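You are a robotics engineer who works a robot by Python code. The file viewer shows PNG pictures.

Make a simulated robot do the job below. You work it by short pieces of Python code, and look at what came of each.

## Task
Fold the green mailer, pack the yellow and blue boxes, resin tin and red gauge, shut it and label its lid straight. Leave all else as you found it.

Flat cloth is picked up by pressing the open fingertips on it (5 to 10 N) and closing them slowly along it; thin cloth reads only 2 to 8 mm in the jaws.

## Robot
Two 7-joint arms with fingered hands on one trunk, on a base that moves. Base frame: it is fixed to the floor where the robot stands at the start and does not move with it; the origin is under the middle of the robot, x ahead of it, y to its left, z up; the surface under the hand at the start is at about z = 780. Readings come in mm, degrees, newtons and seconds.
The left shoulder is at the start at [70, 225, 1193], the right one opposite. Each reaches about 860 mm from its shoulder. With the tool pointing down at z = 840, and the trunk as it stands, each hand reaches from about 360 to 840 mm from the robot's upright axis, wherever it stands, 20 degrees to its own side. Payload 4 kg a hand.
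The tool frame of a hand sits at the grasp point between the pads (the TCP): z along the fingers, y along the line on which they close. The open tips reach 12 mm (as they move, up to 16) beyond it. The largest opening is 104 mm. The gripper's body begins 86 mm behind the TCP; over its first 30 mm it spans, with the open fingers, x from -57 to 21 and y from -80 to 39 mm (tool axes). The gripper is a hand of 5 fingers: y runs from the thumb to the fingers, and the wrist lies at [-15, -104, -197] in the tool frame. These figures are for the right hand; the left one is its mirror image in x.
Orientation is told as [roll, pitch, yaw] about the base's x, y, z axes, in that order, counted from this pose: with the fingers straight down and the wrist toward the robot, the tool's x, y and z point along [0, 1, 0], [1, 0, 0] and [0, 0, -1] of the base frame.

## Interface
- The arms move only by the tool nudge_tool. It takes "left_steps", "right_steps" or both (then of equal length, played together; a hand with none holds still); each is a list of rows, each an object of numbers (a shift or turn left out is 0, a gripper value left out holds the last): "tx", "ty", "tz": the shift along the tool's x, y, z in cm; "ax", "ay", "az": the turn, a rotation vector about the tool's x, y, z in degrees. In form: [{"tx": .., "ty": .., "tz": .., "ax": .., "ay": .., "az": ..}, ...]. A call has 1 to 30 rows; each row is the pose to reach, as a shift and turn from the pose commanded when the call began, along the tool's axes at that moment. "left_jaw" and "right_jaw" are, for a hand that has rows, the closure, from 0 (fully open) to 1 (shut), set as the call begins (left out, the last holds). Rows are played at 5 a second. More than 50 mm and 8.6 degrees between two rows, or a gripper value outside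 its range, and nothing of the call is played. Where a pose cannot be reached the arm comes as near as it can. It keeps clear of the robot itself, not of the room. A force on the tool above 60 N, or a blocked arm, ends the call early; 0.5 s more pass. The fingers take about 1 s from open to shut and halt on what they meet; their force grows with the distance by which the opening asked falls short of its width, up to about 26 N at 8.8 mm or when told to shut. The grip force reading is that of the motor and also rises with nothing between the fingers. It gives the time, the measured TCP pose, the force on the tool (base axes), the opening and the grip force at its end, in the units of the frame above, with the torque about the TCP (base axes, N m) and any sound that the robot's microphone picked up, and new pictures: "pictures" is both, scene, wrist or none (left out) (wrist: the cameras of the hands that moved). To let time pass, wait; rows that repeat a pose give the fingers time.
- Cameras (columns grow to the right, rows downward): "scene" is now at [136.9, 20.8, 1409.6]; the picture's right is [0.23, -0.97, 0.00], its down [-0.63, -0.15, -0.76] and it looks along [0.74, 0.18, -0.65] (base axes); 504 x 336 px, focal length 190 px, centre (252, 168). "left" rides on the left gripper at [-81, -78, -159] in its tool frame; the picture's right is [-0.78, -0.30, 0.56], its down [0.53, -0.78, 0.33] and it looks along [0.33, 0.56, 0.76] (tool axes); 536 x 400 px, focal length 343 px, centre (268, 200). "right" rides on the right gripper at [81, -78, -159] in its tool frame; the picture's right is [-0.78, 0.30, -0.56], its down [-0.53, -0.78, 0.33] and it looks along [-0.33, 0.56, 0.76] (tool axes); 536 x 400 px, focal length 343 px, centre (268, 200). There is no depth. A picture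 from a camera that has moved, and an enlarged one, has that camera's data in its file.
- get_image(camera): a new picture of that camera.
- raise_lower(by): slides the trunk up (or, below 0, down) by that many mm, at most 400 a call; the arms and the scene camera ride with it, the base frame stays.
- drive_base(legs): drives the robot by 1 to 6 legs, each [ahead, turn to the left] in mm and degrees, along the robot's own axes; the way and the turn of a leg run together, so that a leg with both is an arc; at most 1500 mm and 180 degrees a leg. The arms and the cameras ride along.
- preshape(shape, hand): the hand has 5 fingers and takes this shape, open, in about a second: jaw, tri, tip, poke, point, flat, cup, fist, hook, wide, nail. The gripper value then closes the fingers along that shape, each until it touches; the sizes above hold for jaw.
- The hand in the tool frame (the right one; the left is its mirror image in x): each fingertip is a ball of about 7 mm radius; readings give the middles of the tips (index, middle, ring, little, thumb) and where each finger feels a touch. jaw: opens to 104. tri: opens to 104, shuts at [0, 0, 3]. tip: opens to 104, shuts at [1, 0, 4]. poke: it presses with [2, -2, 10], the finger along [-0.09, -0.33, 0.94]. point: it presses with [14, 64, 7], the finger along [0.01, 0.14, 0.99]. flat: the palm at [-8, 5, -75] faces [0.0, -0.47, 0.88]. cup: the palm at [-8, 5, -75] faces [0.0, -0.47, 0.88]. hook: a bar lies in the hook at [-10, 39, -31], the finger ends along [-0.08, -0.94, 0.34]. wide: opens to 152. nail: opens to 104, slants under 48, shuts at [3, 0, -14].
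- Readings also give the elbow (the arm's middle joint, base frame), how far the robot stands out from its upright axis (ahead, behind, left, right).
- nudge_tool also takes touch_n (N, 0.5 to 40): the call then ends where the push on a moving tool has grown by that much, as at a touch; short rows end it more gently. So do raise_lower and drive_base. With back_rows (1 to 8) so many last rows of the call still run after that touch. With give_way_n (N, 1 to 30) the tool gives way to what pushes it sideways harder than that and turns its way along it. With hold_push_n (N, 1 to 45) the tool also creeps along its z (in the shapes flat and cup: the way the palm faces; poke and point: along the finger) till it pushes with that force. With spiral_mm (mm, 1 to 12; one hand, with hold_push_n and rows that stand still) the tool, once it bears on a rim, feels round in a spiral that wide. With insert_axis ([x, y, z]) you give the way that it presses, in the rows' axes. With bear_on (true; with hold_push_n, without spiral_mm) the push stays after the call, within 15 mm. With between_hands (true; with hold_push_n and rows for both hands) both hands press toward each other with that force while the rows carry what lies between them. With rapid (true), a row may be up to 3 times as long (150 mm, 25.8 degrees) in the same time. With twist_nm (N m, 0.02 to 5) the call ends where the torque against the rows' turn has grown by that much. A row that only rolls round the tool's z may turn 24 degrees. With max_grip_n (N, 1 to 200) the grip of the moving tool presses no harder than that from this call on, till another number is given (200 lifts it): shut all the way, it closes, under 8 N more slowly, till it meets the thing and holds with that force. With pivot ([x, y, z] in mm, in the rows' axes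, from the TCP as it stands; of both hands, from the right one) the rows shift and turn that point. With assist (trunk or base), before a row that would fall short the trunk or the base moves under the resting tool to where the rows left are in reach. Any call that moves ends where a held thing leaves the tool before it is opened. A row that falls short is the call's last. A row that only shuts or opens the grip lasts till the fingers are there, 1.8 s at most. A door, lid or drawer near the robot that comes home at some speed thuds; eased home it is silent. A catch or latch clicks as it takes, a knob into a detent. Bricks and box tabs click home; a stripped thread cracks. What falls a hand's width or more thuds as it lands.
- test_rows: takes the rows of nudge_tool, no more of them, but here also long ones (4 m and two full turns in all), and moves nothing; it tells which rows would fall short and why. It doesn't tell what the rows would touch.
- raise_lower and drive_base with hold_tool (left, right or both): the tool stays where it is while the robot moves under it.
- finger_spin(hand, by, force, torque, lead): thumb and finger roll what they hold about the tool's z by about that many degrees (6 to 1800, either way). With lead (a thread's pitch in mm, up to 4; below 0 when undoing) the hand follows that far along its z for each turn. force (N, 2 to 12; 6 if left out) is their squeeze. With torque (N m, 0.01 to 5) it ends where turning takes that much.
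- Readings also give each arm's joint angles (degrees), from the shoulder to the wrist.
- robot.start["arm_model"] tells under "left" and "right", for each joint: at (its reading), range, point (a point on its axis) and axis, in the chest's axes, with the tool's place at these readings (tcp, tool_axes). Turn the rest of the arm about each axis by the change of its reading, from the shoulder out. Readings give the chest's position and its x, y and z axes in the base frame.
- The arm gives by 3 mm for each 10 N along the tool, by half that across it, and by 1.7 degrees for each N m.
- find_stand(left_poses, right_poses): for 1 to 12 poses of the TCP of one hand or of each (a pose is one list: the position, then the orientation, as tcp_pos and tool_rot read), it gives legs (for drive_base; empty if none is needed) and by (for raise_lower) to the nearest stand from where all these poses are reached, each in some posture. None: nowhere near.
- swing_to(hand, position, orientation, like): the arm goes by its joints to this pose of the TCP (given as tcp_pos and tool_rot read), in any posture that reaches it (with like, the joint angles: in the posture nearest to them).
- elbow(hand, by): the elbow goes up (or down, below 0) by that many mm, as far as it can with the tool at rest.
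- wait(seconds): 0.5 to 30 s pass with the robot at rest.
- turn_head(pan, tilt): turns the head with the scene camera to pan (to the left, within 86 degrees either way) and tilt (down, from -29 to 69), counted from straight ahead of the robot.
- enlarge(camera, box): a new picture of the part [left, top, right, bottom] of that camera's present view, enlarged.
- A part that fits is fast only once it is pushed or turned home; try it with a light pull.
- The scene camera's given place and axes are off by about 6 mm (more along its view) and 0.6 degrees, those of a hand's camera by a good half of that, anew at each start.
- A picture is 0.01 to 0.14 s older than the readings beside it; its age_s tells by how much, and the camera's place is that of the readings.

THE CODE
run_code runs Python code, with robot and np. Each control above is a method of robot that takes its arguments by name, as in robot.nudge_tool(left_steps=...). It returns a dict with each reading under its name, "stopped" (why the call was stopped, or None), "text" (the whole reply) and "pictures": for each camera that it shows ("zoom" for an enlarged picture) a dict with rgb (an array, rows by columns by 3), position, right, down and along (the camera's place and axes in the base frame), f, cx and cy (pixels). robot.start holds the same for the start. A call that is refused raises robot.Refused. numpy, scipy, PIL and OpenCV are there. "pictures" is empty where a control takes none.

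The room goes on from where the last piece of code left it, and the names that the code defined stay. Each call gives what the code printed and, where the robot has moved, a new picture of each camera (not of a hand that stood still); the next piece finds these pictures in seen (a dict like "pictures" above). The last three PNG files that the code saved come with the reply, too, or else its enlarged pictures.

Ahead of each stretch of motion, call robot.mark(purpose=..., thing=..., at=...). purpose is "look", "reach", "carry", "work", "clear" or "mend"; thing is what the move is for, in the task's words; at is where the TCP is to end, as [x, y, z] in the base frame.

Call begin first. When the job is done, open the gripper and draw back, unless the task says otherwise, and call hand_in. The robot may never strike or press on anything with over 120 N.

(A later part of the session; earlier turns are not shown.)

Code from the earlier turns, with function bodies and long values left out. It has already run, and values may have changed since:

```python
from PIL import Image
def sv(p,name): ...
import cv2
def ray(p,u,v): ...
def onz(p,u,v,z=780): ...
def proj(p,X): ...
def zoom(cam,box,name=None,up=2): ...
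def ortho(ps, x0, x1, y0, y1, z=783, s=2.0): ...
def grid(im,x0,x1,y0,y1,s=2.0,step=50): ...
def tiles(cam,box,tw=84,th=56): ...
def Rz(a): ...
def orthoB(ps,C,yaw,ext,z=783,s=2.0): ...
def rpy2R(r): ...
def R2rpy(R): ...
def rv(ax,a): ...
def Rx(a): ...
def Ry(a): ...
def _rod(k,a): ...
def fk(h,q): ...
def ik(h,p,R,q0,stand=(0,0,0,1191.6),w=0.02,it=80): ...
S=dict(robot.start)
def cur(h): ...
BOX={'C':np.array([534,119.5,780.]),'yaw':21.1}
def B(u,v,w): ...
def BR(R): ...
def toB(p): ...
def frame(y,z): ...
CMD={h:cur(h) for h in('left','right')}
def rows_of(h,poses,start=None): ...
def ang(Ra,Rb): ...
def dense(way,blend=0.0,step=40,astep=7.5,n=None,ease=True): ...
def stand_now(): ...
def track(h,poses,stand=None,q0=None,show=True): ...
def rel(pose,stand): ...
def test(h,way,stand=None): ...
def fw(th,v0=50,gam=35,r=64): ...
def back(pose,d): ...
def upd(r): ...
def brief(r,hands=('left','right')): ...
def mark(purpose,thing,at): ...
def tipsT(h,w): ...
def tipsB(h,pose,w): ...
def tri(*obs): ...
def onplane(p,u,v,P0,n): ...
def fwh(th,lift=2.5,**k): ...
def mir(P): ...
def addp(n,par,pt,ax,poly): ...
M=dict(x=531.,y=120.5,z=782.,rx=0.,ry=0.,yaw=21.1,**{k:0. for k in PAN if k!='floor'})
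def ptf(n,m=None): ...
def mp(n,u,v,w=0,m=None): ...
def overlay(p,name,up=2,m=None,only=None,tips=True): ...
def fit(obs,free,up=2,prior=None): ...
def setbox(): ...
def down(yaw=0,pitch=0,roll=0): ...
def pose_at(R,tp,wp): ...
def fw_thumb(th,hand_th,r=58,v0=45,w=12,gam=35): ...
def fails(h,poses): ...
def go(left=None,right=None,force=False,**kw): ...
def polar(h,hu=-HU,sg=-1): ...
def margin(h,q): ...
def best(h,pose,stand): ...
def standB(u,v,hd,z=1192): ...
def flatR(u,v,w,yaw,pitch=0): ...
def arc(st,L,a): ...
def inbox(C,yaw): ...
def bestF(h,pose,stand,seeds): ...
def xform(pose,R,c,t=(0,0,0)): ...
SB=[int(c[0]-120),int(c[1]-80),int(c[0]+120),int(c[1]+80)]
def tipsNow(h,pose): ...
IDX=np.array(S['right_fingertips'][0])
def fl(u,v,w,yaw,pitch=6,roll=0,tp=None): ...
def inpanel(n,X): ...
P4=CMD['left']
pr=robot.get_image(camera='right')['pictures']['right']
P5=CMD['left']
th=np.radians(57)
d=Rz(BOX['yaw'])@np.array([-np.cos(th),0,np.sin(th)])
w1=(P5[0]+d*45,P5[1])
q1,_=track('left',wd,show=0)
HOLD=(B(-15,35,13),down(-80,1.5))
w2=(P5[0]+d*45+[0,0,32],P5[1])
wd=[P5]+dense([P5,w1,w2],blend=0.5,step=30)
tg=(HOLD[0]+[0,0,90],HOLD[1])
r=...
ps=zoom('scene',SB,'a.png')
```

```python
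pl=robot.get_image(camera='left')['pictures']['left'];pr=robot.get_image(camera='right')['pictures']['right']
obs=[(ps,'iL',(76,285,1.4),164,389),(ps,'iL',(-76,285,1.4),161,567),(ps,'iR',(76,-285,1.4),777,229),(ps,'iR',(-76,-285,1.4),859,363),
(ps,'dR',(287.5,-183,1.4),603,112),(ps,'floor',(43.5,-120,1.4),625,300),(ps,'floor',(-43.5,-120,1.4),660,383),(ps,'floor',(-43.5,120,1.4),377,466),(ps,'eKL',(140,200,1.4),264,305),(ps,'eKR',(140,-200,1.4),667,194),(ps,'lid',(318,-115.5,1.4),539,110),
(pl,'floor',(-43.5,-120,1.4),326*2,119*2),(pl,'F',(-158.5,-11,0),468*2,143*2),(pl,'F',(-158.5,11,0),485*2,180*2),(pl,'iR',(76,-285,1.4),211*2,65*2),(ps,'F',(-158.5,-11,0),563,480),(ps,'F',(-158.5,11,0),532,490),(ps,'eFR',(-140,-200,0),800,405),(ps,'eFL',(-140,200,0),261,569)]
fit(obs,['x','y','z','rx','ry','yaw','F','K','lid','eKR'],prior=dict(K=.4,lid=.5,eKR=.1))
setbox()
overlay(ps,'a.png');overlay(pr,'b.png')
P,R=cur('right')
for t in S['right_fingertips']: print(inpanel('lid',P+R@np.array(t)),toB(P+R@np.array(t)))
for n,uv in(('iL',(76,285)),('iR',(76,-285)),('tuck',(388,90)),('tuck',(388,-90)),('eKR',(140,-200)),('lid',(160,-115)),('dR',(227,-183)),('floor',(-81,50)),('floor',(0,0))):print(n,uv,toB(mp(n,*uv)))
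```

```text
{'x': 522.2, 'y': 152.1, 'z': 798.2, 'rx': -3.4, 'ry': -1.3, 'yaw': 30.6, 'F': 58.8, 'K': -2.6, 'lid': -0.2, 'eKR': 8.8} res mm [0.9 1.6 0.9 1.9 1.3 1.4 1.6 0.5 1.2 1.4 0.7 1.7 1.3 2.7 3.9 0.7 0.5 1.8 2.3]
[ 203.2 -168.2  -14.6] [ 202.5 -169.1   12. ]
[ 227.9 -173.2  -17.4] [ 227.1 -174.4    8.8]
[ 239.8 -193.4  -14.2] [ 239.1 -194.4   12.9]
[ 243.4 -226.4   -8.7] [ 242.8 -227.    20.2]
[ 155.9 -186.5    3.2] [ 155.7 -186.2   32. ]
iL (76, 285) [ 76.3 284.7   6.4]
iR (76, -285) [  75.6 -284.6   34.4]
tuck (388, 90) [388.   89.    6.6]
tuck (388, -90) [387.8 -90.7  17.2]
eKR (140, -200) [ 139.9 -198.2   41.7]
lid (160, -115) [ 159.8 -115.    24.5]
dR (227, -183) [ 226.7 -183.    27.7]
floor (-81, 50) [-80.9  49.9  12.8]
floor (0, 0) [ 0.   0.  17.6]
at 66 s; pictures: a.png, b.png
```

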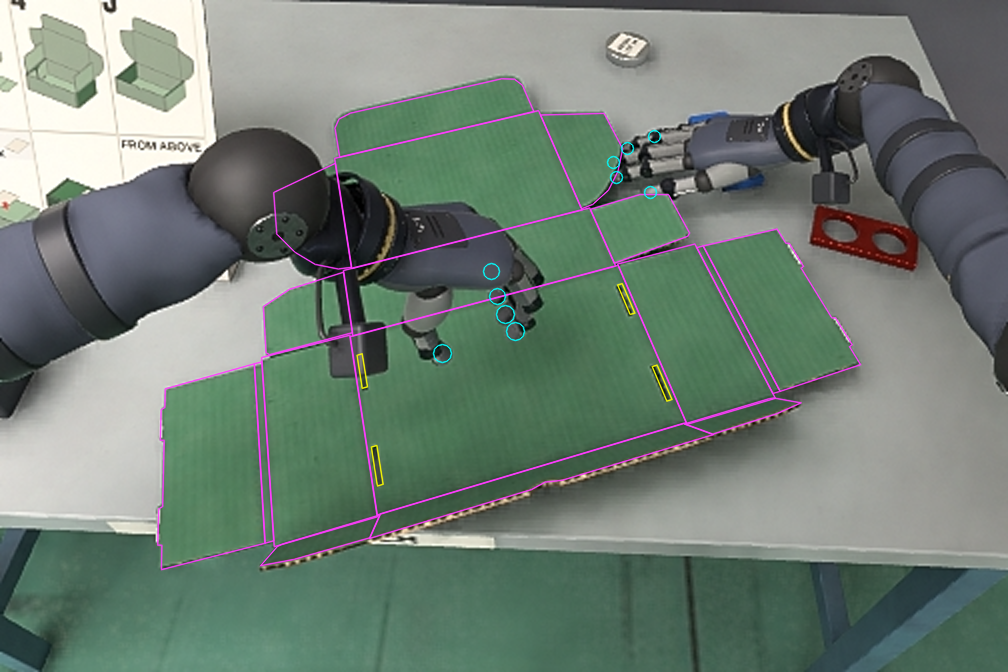

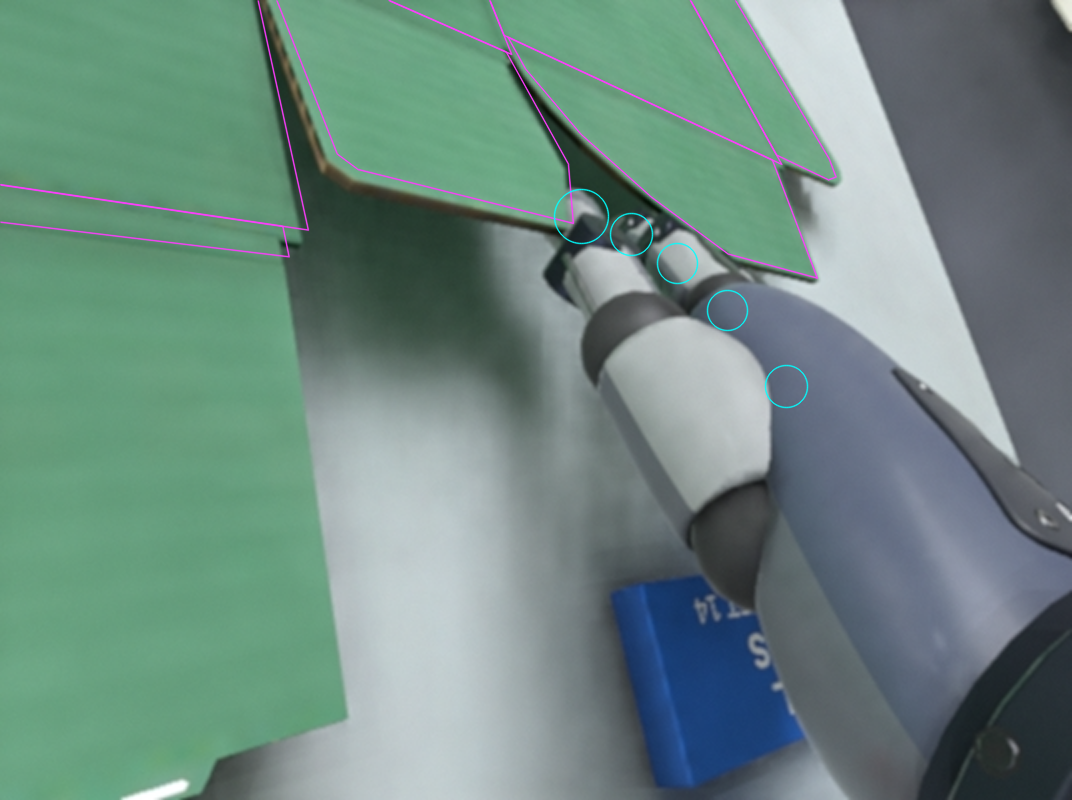

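```python
HOLD=(B(-20,35,15),down(-80,1.5))
CMD['right']=cur('right')
x0=toB(CMD['right'][0]+CMD['right'][1]@IDX);print(x0)
yw=58+26.7-BOX['yaw']
pL=[(HOLD[0]+[0,0,z],HOLD[1]) for z in (78,55,35,20,12,7,3,0)]
pR=[CMD['right']]*3+[fl(u,v,12,yw) for u,v in((204,-165),(207,-157),(212,-148),(216,-141),(218,-137))]
mark('work','green mailer, floor',HOLD[0])
r=go(left=pL,right=pR,lj=0.0)
r=go(left=[CMD['left']]*5,hold_push_n=22,bear_on=True)
ps=zoom('scene',SB,'a.png')
```

```text
[ 201.6 -169.8   11.9]
t 68.0 stopped: None
   left_force: [1.1, 1.0, 2.0]
   left_wrist_torque: [-0.02, -0.06, 0.07]
   left_grip_width: 95.8
   left_grasp_force: 0.0
   left_fingertips: [[-6.8, 59.0, 3.3], [11.3, 58.9, 3.8], [27.9, 60.7, 0.4], [43.4, 56.0, -18.2], [0.2, -58.6, 2.5]]
   left_touch: [-, [14.8, 61.1, 10.4], -, -, [0.2, -59.2, 9.2]]
   left_joint angles: [52.5, 30.2, -79.5, 101.4, 61.0, -48.7, -6.6]
   right_force: [-0.2, -1.0, -1.1]
   right_wrist_torque: [-0.07, 0.03, -0.03]
   right_grip_width: 95.9
   right_grasp_force: 0.1
   right_fingertips: [[11.9, 96.2, -23.4], [-11.1, 106.1, -19.2], [-32.5, 97.4, -24.2], [-54.5, 73.0, -33.3], [40.9, 56.4, -47.2]]
   right_touch: [-, [-9.1, 98.0, -37.8], -, -, -]
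   right_joint angles: [49.1, 22.2, -27.2, 37.5, 76.3, -65.3, -74.6]
   left joints allow a turn about the tool's z of: [170.0, -110.0]
   right joints allow a turn about the tool's z of: [160.0, -10.0]
   left tcpB [-21.9  34.5  14.8] cmd err [-1.9 -0.5 -0.2] 0.3
   right tcpB [ 174.1 -220.3  -22.4] cmd err [ 0.2 -1.5 -1.2] 0.1
t 69.9 stopped: None
   left_force: [-3.4, 2.6, 21.7]
   left_mean force: [-1.24, 2.57, 14.99]
   left_still pressing with: 22
   left_wrist_torque: [-0.2, -0.37, 0.08]
   left_grip_width: 96.2
   left_grasp_force: 0.1
   left_fingertips: [[-6.8, 59.0, 3.3], [10.9, 57.1, 4.6], [27.9, 60.7, 0.4], [43.4, 56.0, -18.2], [-0.2, -61.9, -0.9]]
   left_touch: [-, [7.3, 59.8, 11.0], -, -, [0.4, -61.9, 5.5]]
   left_joint angles: [51.6, 30.0, -79.4, 100.5, 60.3, -46.9, -7.4]
   left joints allow a turn about the tool's z of: [170.0, -120.0]
   left tcpB [-19.6  31.4  10.8] cmd err [0. 0. 0.] 0.0
at 70 s; pictures: scene, right, left, a.png
```

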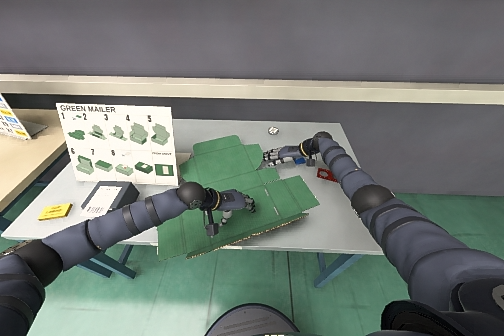

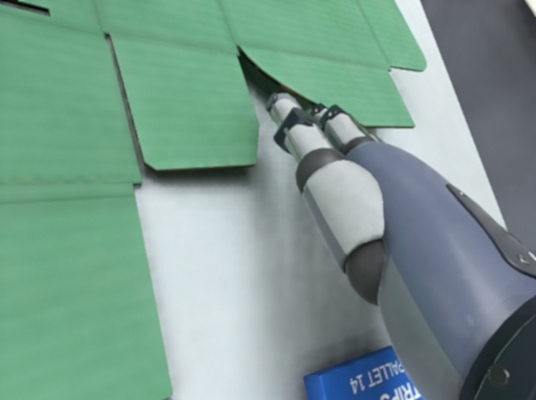

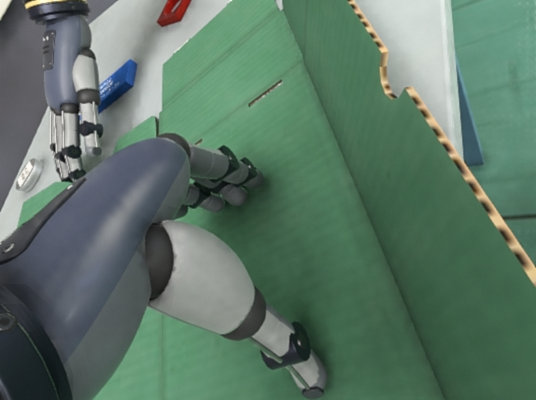

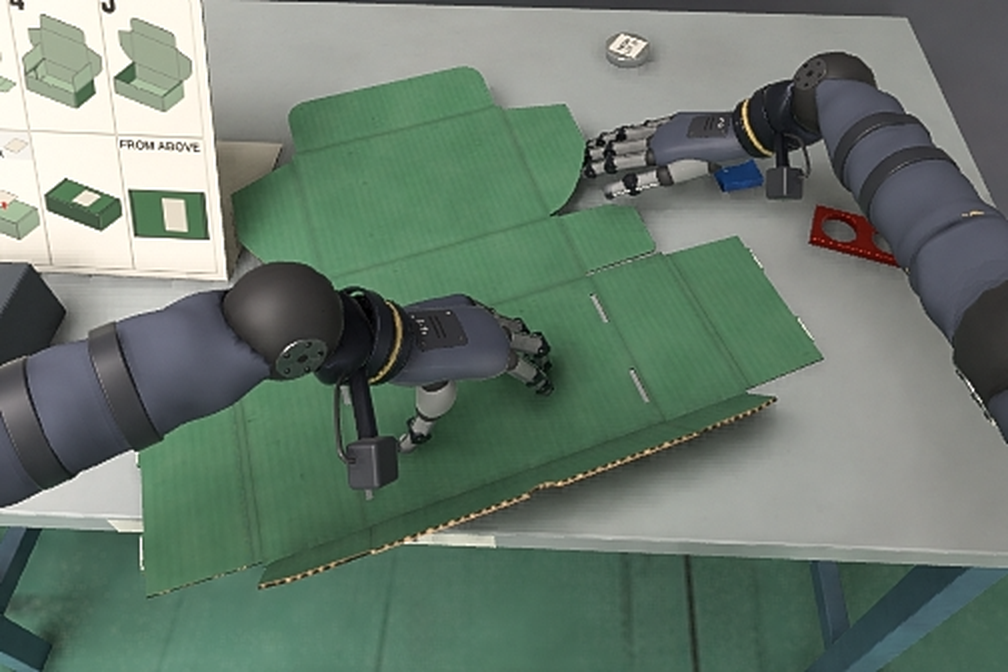

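```python
pl=robot.get_image(camera='left')['pictures']['left'];pr=robot.get_image(camera='right')['pictures']['right']
obs=[(ps,'iL',(-76,285,1.4),146,597),(ps,'iR',(76,-285,1.4),737,236),(ps,'iR',(-76,-285,1.4),823,357),(ps,'dL',(287.5,183,1.4),232,196),
(ps,'dR',(287.5,-183,1.4),565,104),(ps,'floor',(43.5,-120,1.4),599,308),(ps,'floor',(-43.5,-120,1.4),639,385),(ps,'eKR',(140,-200,1.4),636,209),(ps,'lid',(318,-115.5,1.4),503,108),
(pl,'floor',(-43.5,-120,1.4),266*2,94*2),(pl,'F',(-158.5,-11,0),387*2,52*2),(pl,'F',(-158.5,11,0),410*2,89*2),(pl,'iR',(76,-285,1.4),163*2,63*2),(ps,'F',(-158.5,-11,0),560,483),(ps,'F',(-158.5,11,0),530,494),(ps,'eFR',(-140,-200,0),777,398),(ps,'eFL',(-140,200,0),259,587),
(pr,'oR',(83,-203.5,1.4),142*2,182*2),(pr,'eKR',(140,-200,1.4),256*2,165*2),(pr,'lid',(160,-115.5,1.4),238*2,46*2),(pr,'lid',(318,-115.5,1.4),392*2,68*2),(pr,'dR',(287.5,-183,1.4),414*2,126*2)]
M.update(z=782,rx=0,ry=0)
fit(obs,['x','y','yaw','F','K','lid','eKR','dR'],prior=dict(K=.1,lid=.2,eKR=.1,dR=.1))
setbox()
overlay(ps,'a.png');overlay(pr,'b.png')
P,R=cur('right')
for t in S['right_fingertips']: print(inpanel('lid',P+R@np.array(t)),toB(P+R@np.array(t)))
P,R=cur('left')
for t in S['left_fingertips']: print(toB(P+R@np.array(t)))
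print('card',toB(onz(ps,230/2,280/2,781)),toB(onz(ps,280/2,143/2,783)),onz(ps,230/2,280/2,781))
```

```text
{'x': 517.7, 'y': 166.5, 'yaw': 35.1, 'F': 56.5, 'K': 3.1, 'lid': 4.2, 'eKR': 1.5, 'dR': 10.1} res mm [1.5 1.3 2.4 0.9 3.1 1.9 1.5 0.8 1.7 1.2 0.6 1.  3.4 1.  0.4 0.1 1.1 1.5 0.8 2.  1.2 1.5]
[ 201.5 -169.3    1.4] [ 200.9 -169.3   12.4]
[ 224.8 -174.3   -3.7] [ 224.6 -174.3   10.2]
[ 234.7 -195.5   -2. ] [ 234.3 -195.5   13.1]
[ 235.9 -229.     4.5] [ 234.6 -229.    19.7]
[ 153.9 -180.6   26.9] [ 150.4 -180.6   31.7]
[-22.4 -41.1  10.4]
[ -5.  -37.4   9.2]
[ 12.2 -39.1  13.7]
[ 26.9 -31.9  32.1]
[-28.1  79.9   8.6]
card [197.9 201.3   0.4] [372.4 128.4   2.4] [563.9 445.  781. ]
at 71 s; pictures: a.png, b.png
```

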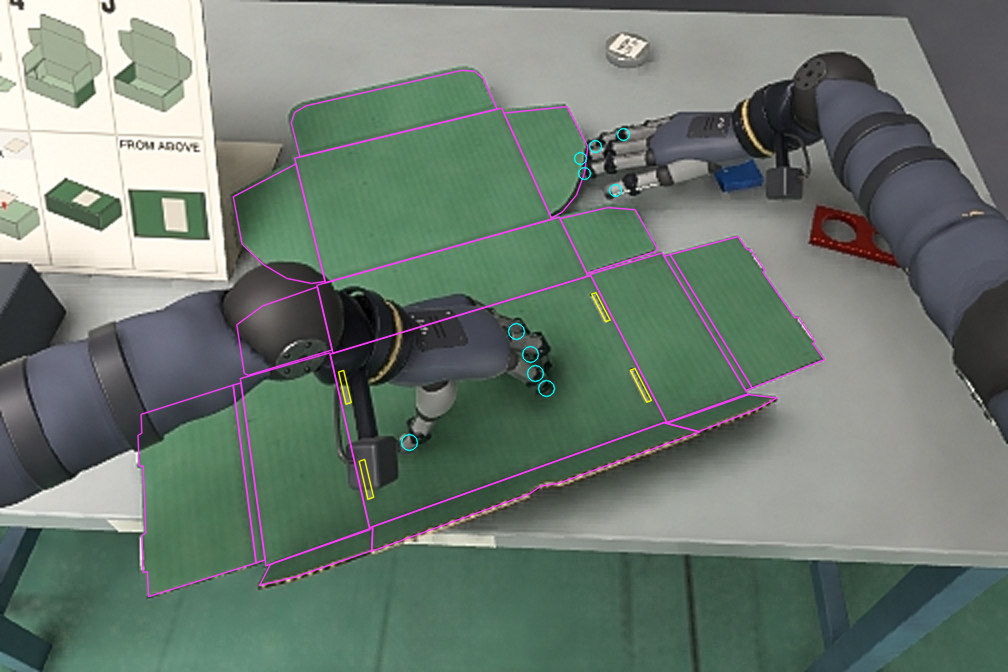

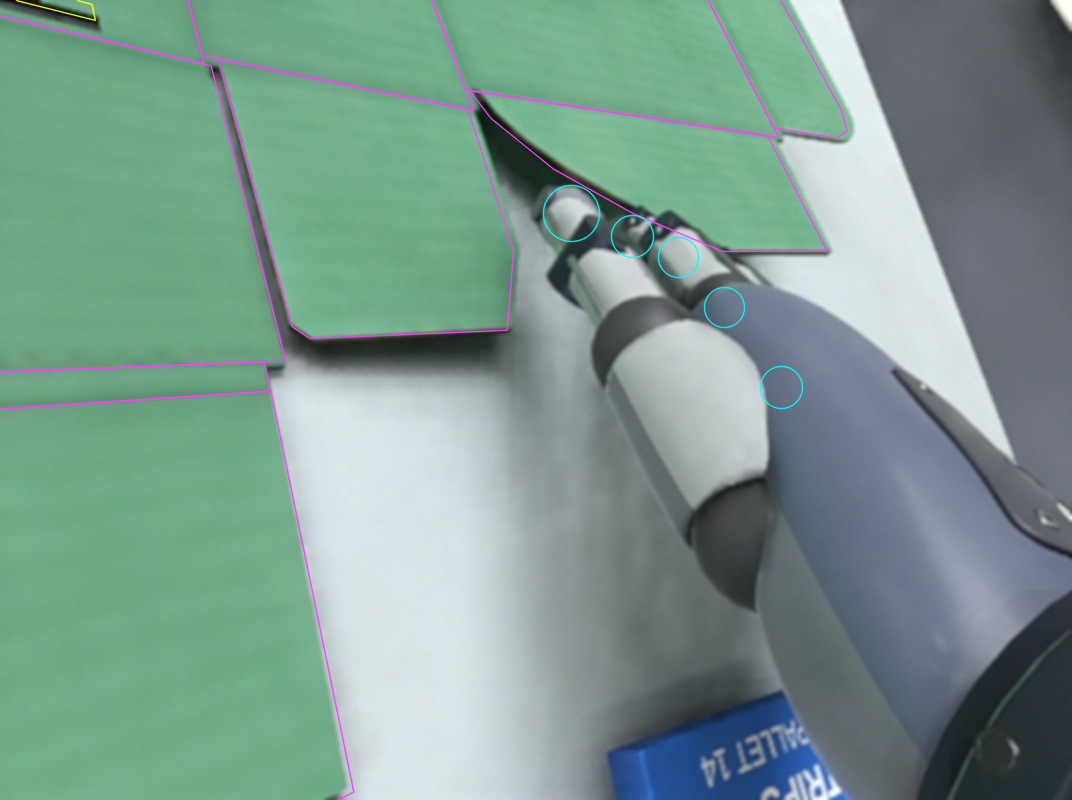

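```python
CMD['left']=cur('left');CMD['right']=cur('right')
cen=B(-350,0,0);L0=CMD['left']
pL=[xform(L0,Rz(a),cen,(0,0,4)) for a in (0,-1,-2.4,-3.9,-5.4,-6.8,-7.9,-8.2)]
Cn=xform((BOX['C'],np.eye(3)),Rz(-7.5),cen)[0];yn=BOX['yaw']-7.5;print(Cn,yn)
with inbox(Cn,yn): Rt=fl(219,-138,12.5,58+26.7-yn)
print(toB(Rt[0])-toB(CMD['right'][0]))
pR=[CMD['right']]*4+dense([CMD['right'],Rt],n=4,ease=False)
mark('mend','green mailer',pL[-1][0])
r=go(left=pL,right=pR)
ps=zoom('scene',SB,'a.png')
```

```text
[541.5 127.4 780.6] 27.595935168521898
[ -2.6 -43.    0.3]
t 73.1 stopped: None
   left_force: [0.0, 4.0, 16.3]
   left_wrist_torque: [-0.44, -0.47, 0.28]
   left_grip_width: 99.3
   left_grasp_force: 0.0
   left_fingertips: [[-6.8, 59.0, 3.3], [11.1, 58.7, 3.5], [27.9, 60.7, 0.4], [43.4, 56.0, -18.2], [0.9, -63.7, -2.0]]
   left_touch: [-, [8.8, 61.8, 10.4], -, -, [0.9, -64.9, 3.6]]
   left_joint angles: [54.1, 21.9, -80.3, 92.0, 67.9, -47.7, -17.9]
   right_force: [1.1, -0.1, 0.0]
   right_wrist_torque: [-0.04, 0.04, -0.04]
   right_grip_width: 0.0
   right_grasp_force: 0.0
   right_fingertips: [[11.7, 96.5, -25.0], [-10.6, 104.8, -16.5], [-32.5, 97.4, -24.2], [-53.2, 70.9, -30.7], [40.9, 56.4, -47.2]]
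   right_touch: [-, [-7.0, 109.1, -19.2], -, -, -]
   right_joint angles: [56.2, 21.5, -24.9, 20.9, 78.6, -67.6, -87.2]
   left joints allow a turn about the tool's z of: [150.0, -120.0]
   right joints allow a turn about the tool's z of: [160.0, 0.0]
   left tcpB [-21.5 -26.6  10.1] cmd err [ 0.9  2.  -4.7] 0.6
   right tcpB [ 149.3 -290.3  -20.1] cmd err [ 3.6 -1.2  0.6] 0.5
at 73 s; pictures: scene, right, left, a.png
```

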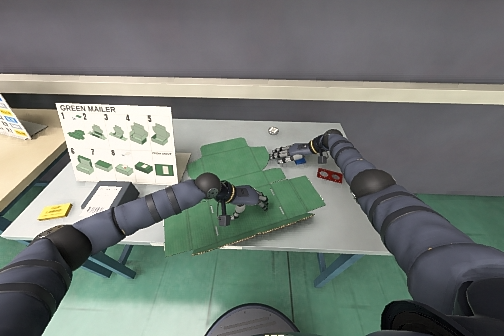

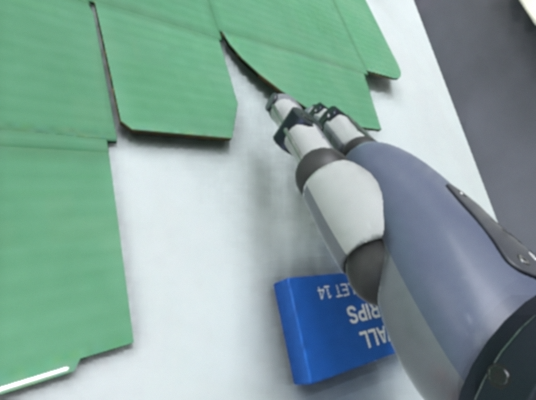

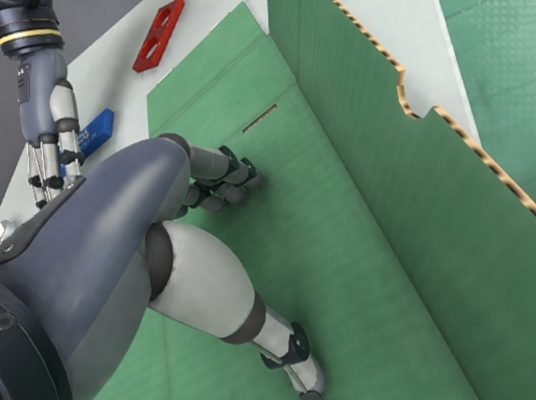

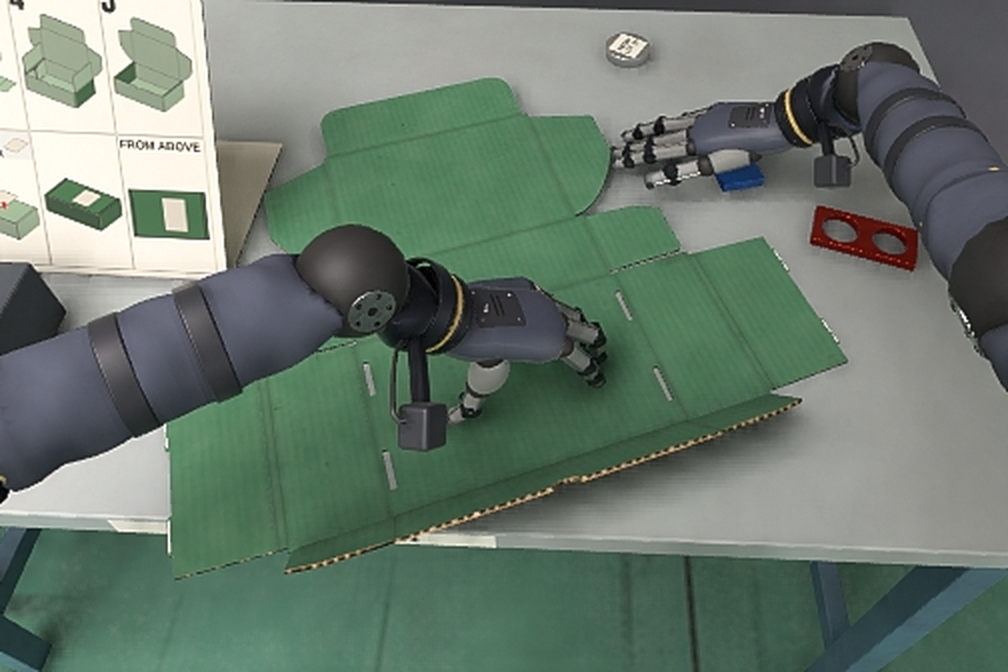

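```python
pl=robot.get_image(camera='left')['pictures']['left'];pr=robot.get_image(camera='right')['pictures']['right']
obs=[(ps,'iL',(-76,285,1.4),175,578),(ps,'iR',(76,-285,1.4),763,236),(ps,'iR',(-76,-285,1.4),848,361),(ps,'dL',(287.5,183,1.4),265,195),
(ps,'dR',(287.5,-183,1.4),591,117),(ps,'floor',(43.5,-120,1.4),624,305),(ps,'floor',(-43.5,-120,1.4),662,384),(ps,'floor',(-43.5,120,1.4),390,470),(ps,'floor',(43.5,120,1.4),369,379),(ps,'eKR',(140,-200,1.4),661,209),(ps,'lid',(318,-115.5,1.4),525,114),
(pl,'floor',(-43.5,-120,1.4),260*2,118*2),(pl,'F',(-158.5,-11,0),402*2,69*2),(pl,'F',(-158.5,11,0),438*2,107*2),(pl,'iR',(76,-285,1.4),147*2,96*2),(ps,'F',(-158.5,-11,0),584,479),(ps,'F',(-158.5,11,0),553,489),(ps,'eFR',(-140,-200,0),801,400),(ps,'eFL',(-140,200,0),286,572),
(pr,'oR',(83,-203.5,1.4),117*2,140*2),(pr,'eKR',(140,-200,1.4),233*2,137*2),(pr,'lid',(160,-115.5,1.4),221*2,31*2),(pr,'lid',(318,-115.5,1.4),368*2,72*2),(pr,'dR',(287.5,-183,1.4),381*2,128*2),(pr,'iR',(76,-285,1.4),132*2,344*2)]
fit(obs,['x','y','yaw','F','K','lid','eKR','dR'],prior=dict(K=.1,lid=.2,eKR=.1,dR=.1))
setbox()
overlay(ps,'a.png');overlay(pr,'b.png')
P,R=cur('right')
for t in S['right_fingertips']: print(inpanel('dR',P+R@np.array(t)),toB(P+R@np.array(t)))
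print(toB(P+R@np.array([-7,109.1,-19.2])),toB(mp('dR',240,-183)))
P,R=cur('left')
for t in S['left_fingertips']: print(toB(P+R@np.array(t)))
zoom('scene',[255,138,318,180],'c.png')
```

```text
{'x': 527.9, 'y': 148.7, 'yaw': 33.6, 'F': 57.1, 'K': 0.4, 'lid': 2.5, 'eKR': 2.6, 'dR': 3.6} res mm [1.  0.5 1.  1.2 1.5 0.6 1.9 0.4 0.8 1.6 2.6 1.2 2.9 2.9 1.6 1.6 1.5 1.5 0.8 0.1 0.7 1.9 1.2 0.6 1.8]
[ 207.7 -186.5    6.6] [ 207.1 -185.9   15.5]
[ 230.4 -192.7   -2.5] [ 230.2 -192.7    8. ]
[ 242.7 -213.1    2.4] [ 242.2 -212.8   14.8]
[ 242.2 -247.3    3.8] [ 241.5 -246.8   18.3]
[ 159.4 -202.6   25.7] [ 157.8 -200.8   33.1]
[ 229.9 -187.3   11.1] [ 239.7 -182.9   10.4]
[-26.5 -65.7   9.9]
[ -8.6 -65.5   9.7]
[  8.1 -67.4  13. ]
[ 23.6 -61.9  31.4]
[-18.1  57.1   8.8]
at 73 s; pictures: a.png, b.png, c.png
```

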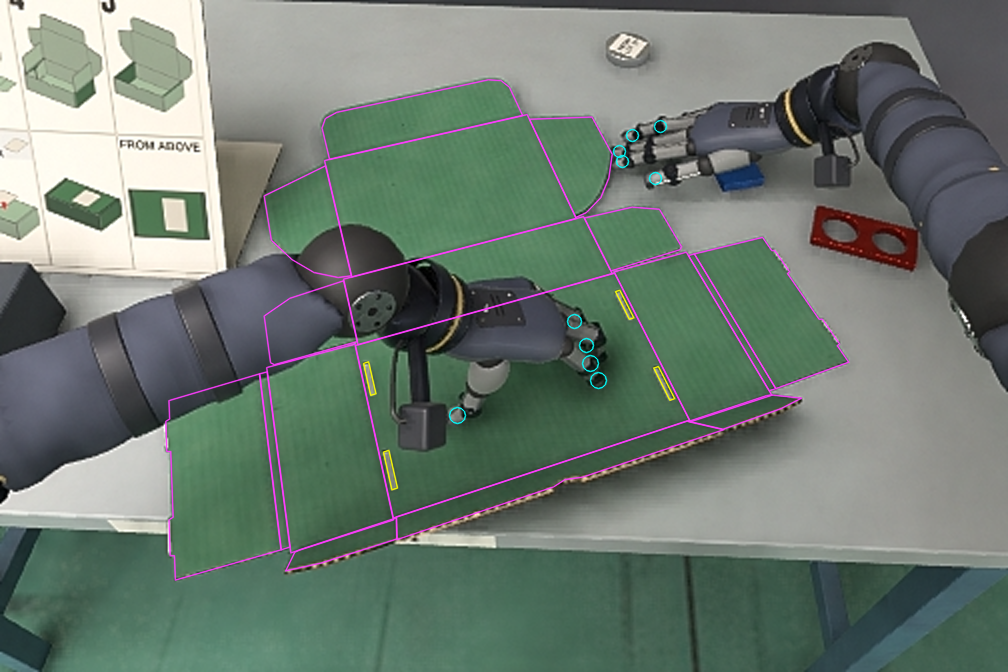

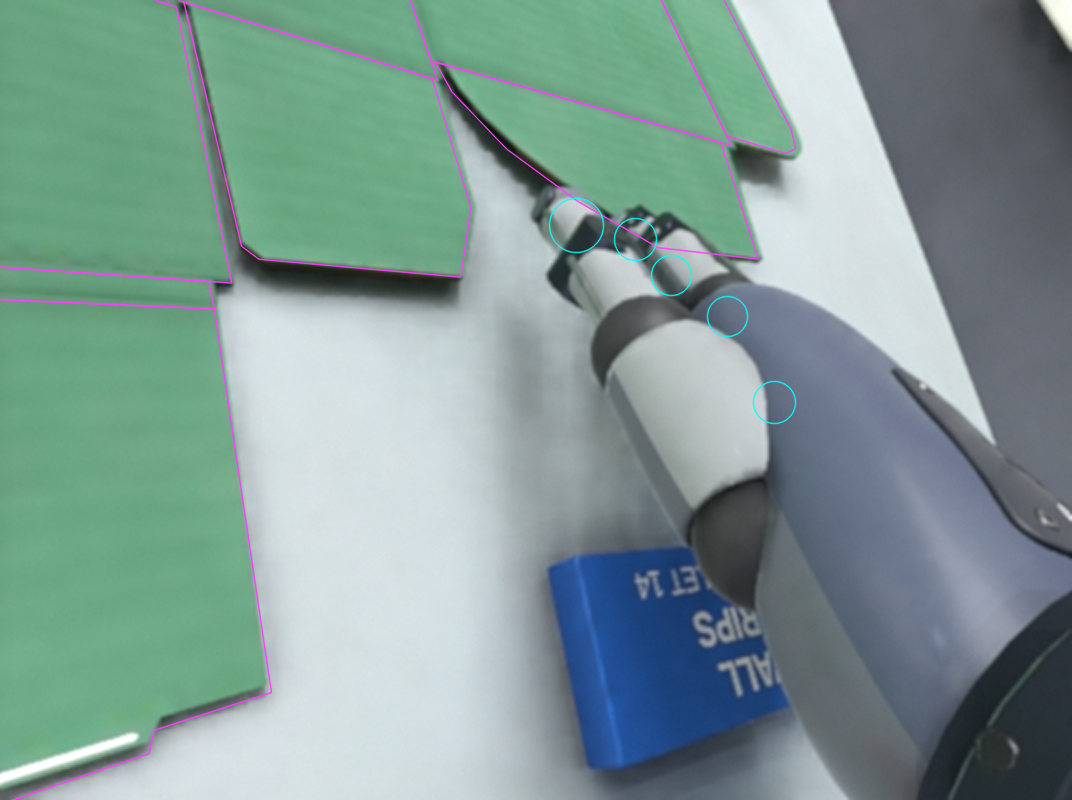

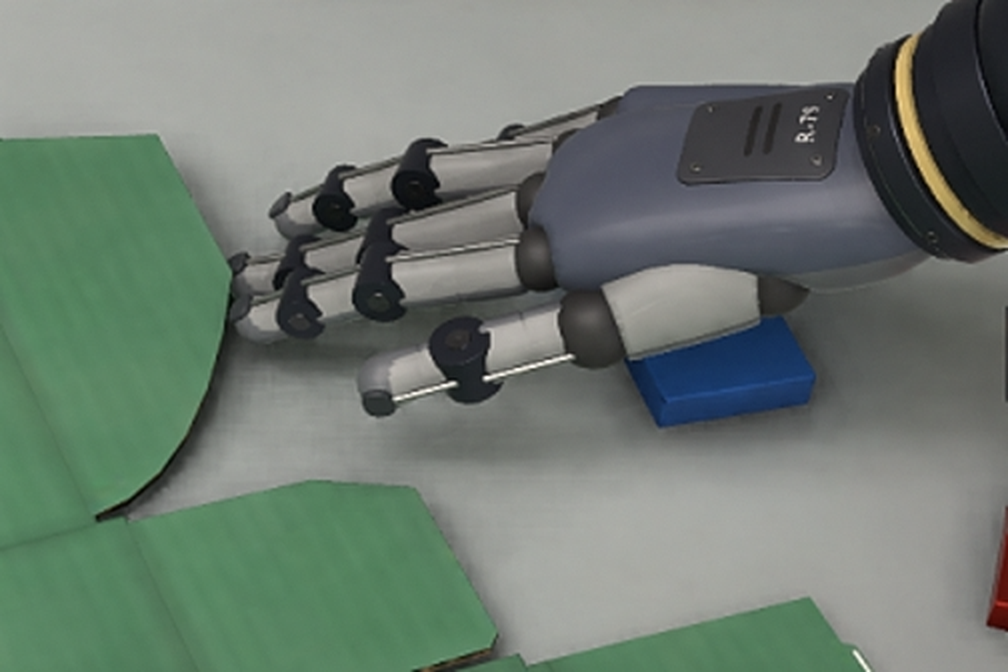

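```python
CMD['left']=cur('left')
mark('work','green mailer, floor',CMD['left'][0])
r=go(left=[CMD['left']]*3,hold_push_n=25,bear_on=True)
R_cmd=cur('right');CMD['right']=R_cmd
MID=np.array([-11.1,106.1,-19.2]);m0=toB(R_cmd[0]+R_cmd[1]@MID);print(m0)
fdir=R_cmd[1]@np.array([0,0.88,0.47])
def rollp(a,du,dv,dw=0): return pose_at(rv(fdir,a)@R_cmd[1],MID,B(*(m0+[du,dv,dw])))
for a in(17,-17): print(a,tipsNow('right',rollp(a,0,0))[:,2])
```

```text
t 74.2 stopped: None
   left_force: [-1.5, 6.6, 24.9]
   left_mean force: [-1.52, 6.11, 21.84]
   left_still pressing with: 25
   left_wrist_torque: [-0.64, -0.63, 0.31]
   left_grip_width: 98.6
   left_grasp_force: 0.1
   left_fingertips: [[-6.8, 59.0, 3.3], [10.6, 58.0, 4.3], [27.9, 60.7, 0.4], [43.4, 56.0, -18.2], [1.6, -66.3, -3.4]]
   left_touch: [-, [7.9, 59.8, 11.3], -, -, [1.4, -66.4, 3.1]]
   left_joint angles: [53.9, 21.8, -80.2, 91.6, 67.9, -47.2, -18.4]
   left joints allow a turn about the tool's z of: [150.0, -120.0]
   left tcpB [-19.2  -8.9   9.9] cmd err [0. 0. 0.] 0.0
[ 228.4 -193.4    9.5]
17 [20.4 11.6  7.8  8.1 46.1]
-17 [ 8.1 11.5 19.4 31.4 17.9]
at 74 s; pictures: scene, right
```

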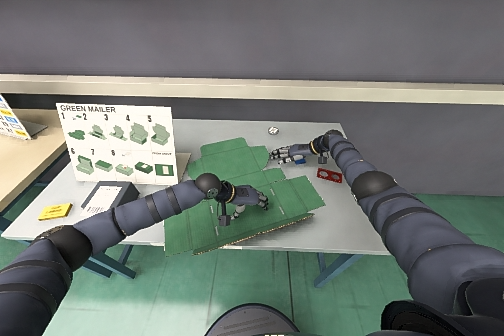

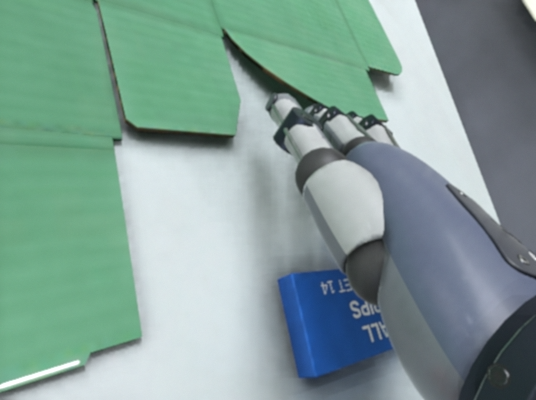

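```python
print(S['right_fingertips'],S.get('right_touch'),S['right_force'],S['right_joint angles'])
print(tipsNow('right',cur('right')))
zoom('scene',[255,138,318,180],'a.png');zoom('right',[260,70,410,182],'b.png');zoom('left',[0,150,110,232],'c.png')
```

```text
[[11.7, 96.5, -25.0], [-10.9, 106.6, -21.2], [-32.5, 97.4, -24.2], [-54.2, 72.2, -33.0], [40.9, 56.4, -47.2]] [None, [-7.7, 114.3, -23.7], None, None, None] [1.0, -3.9, -1.3] [55.4, 21.9, -25.0, 22.4, 78.4, -67.5, -86.1]
[[ 204.3 -186.9   14.3]
 [ 228.4 -193.1   11.6]
 [ 239.2 -214.1   13.6]
 [ 239.6 -247.9   19.6]
 [ 155.  -201.3   32. ]]
at 74 s; pictures: a.png, b.png, c.png
```

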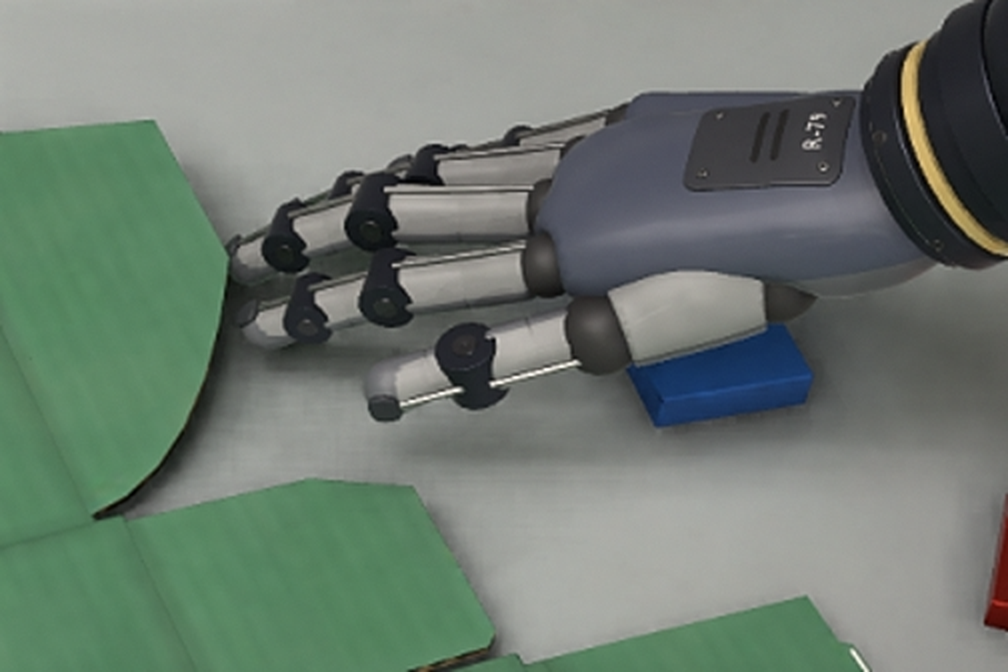

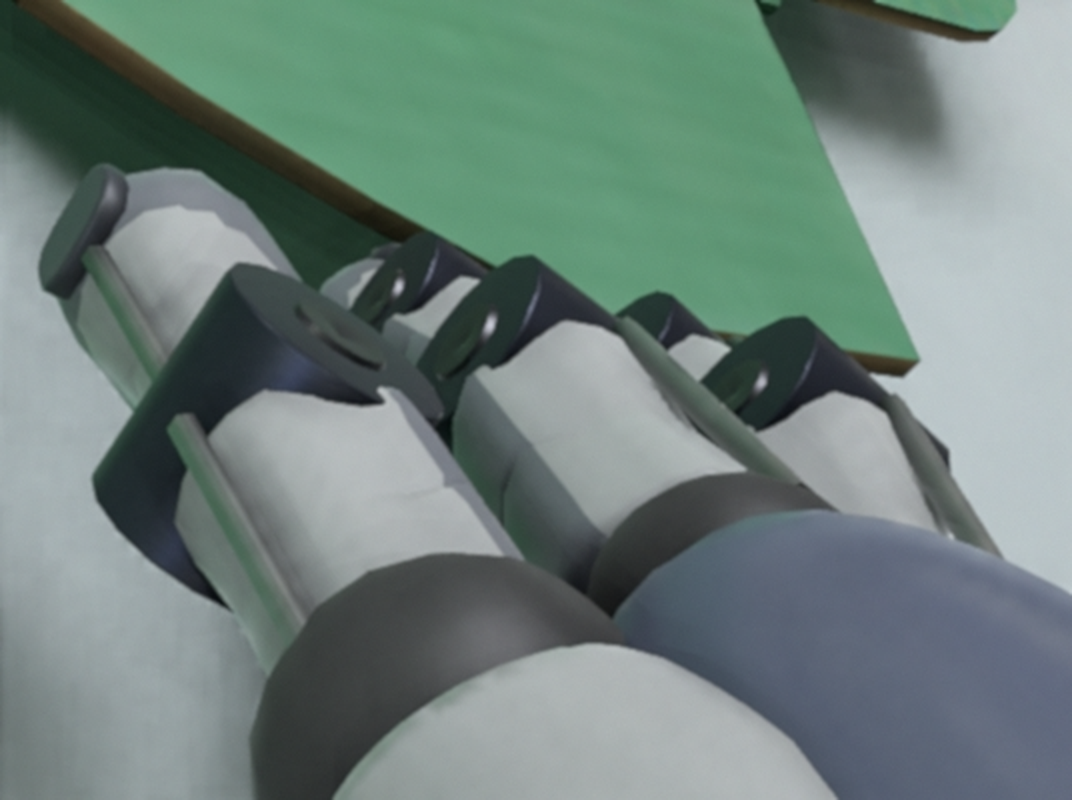

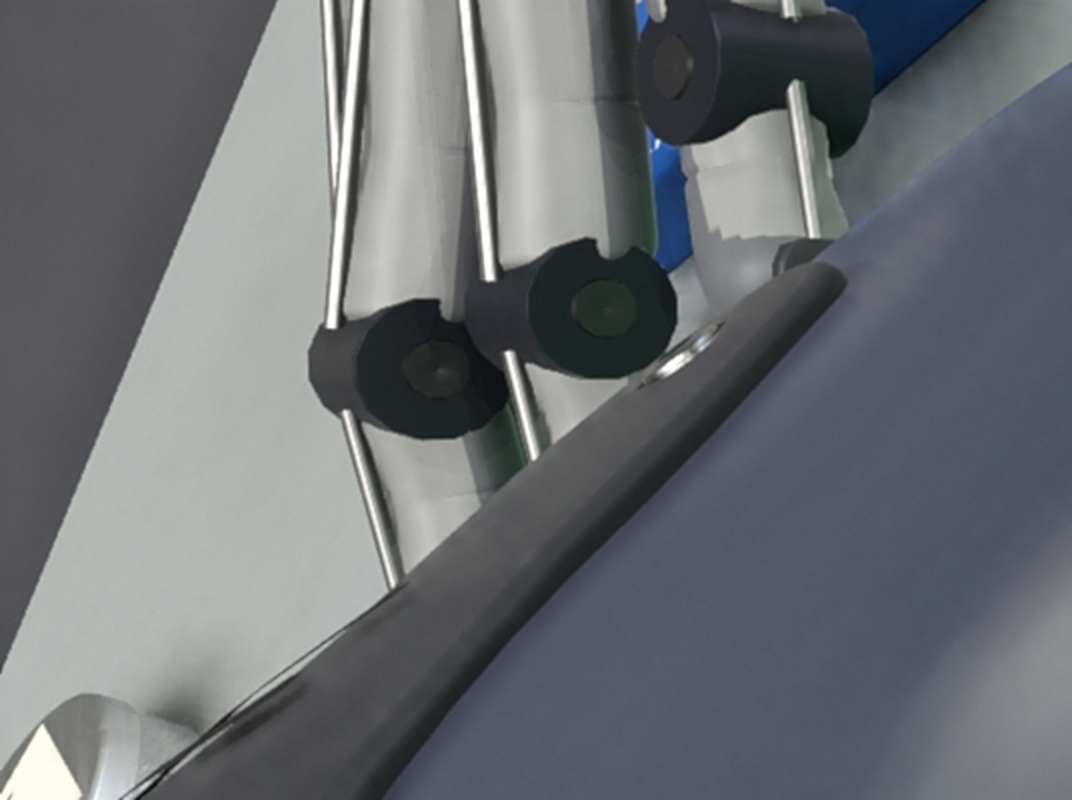

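```python
def rollp(a,yw,du,dv,dw=0): return pose_at(Rz(yw)@rv(fdir,a)@R_cmd[1],MID,B(*(m0+[du,dv,dw])))
pR=[rollp(-7,-2,0,0,1),rollp(-14,-5,0,0,2.5),rollp(-17,-12,0,0,3),rollp(-17,-19,0.5,1,3),rollp(-16,-21,2,5,3),rollp(-12,-18,5,14,2),rollp(-7,-13,8,26,1),rollp(-2,-8,10,37,0.5),rollp(0,-4,11,44,0)]
for p in pR: t=tipsNow('right',p);print(t[0],t[1],t[4])
print(fails('right',pR))
```

```text
[ 203.9 -186.9   12.7] [ 228.2 -192.9   12.6] [ 153.3 -200.6   27.1]
[ 203.9 -186.7   11.6] [ 228.1 -192.8   14. ] [ 152.2 -199.1   22.8]
[ 204.7 -184.3   11.1] [ 228.1 -192.7   14.5] [ 151.7 -190.9   20.9]
[ 206.5 -180.4   11.1] [ 228.7 -191.6   14.5] [ 153.1 -180.6   20.9]
[ 208.5 -175.5   11.4] [ 230.2 -187.7   14.5] [ 155.2 -173.5   21.7]
[ 211.2 -167.1   11.9] [ 233.3 -178.8   13.5] [ 158.2 -167.1   24. ]
[ 213.6 -156.4   12.7] [ 236.3 -166.9   12.6] [ 161.3 -160.2   27.1]
[ 215.2 -146.8   14. ] [ 238.4 -156.    12.1] [ 164.1 -154.4   30.8]
[ 215.8 -141.3   14.3] [ 239.4 -149.1   11.6] [ 165.6 -152.1   32. ]
None
at 74 s; pictures: scene
```

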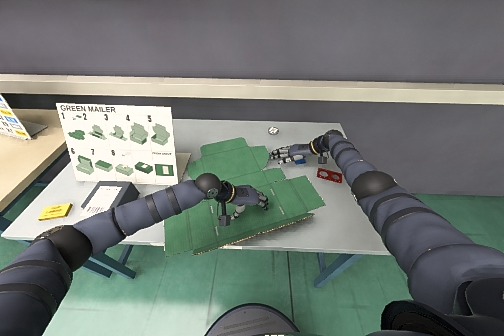

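```python
mark('work','green mailer, back wall',pR[-1][0])
r=go(right=pR[:6])
print(tipsNow('right',cur('right')))
zoom('scene',[240,138,324,194],'a.png');zoom('right',[200,40,410,197],'b.png')
```

```text
t 76.0 stopped: None
   right_force: [-0.3, -3.4, -1.5]
   right_wrist_torque: [-0.01, 0.04, -0.06]
   right_grip_width: 0.0
   right_grasp_force: 0.0
   right_fingertips: [[11.2, 95.6, -22.0], [-9.2, 107.2, -19.7], [-32.5, 97.4, -24.2], [-54.9, 73.8, -33.9], [40.9, 56.4, -47.2]]
   right_touch: [[12.1, 93.1, -35.2], [-5.7, 100.9, -34.0], -, -, -]
   right_joint angles: [36.1, 30.3, -29.9, 64.0, 63.2, -49.5, -50.0]
   right joints allow a turn about the tool's z of: [160.0, -50.0]
   right tcpB [ 147.3 -236.7  -20.6] cmd err [-0.7  1.6 -0.8] 0.2
[[ 210.5 -166.6    8.2]
 [ 232.2 -175.5   11. ]
 [ 237.6 -199.3   18.9]
 [ 230.8 -230.5   30.3]
 [ 157.4 -165.6   23.3]]
at 76 s; pictures: scene, right, a.png, b.png
```

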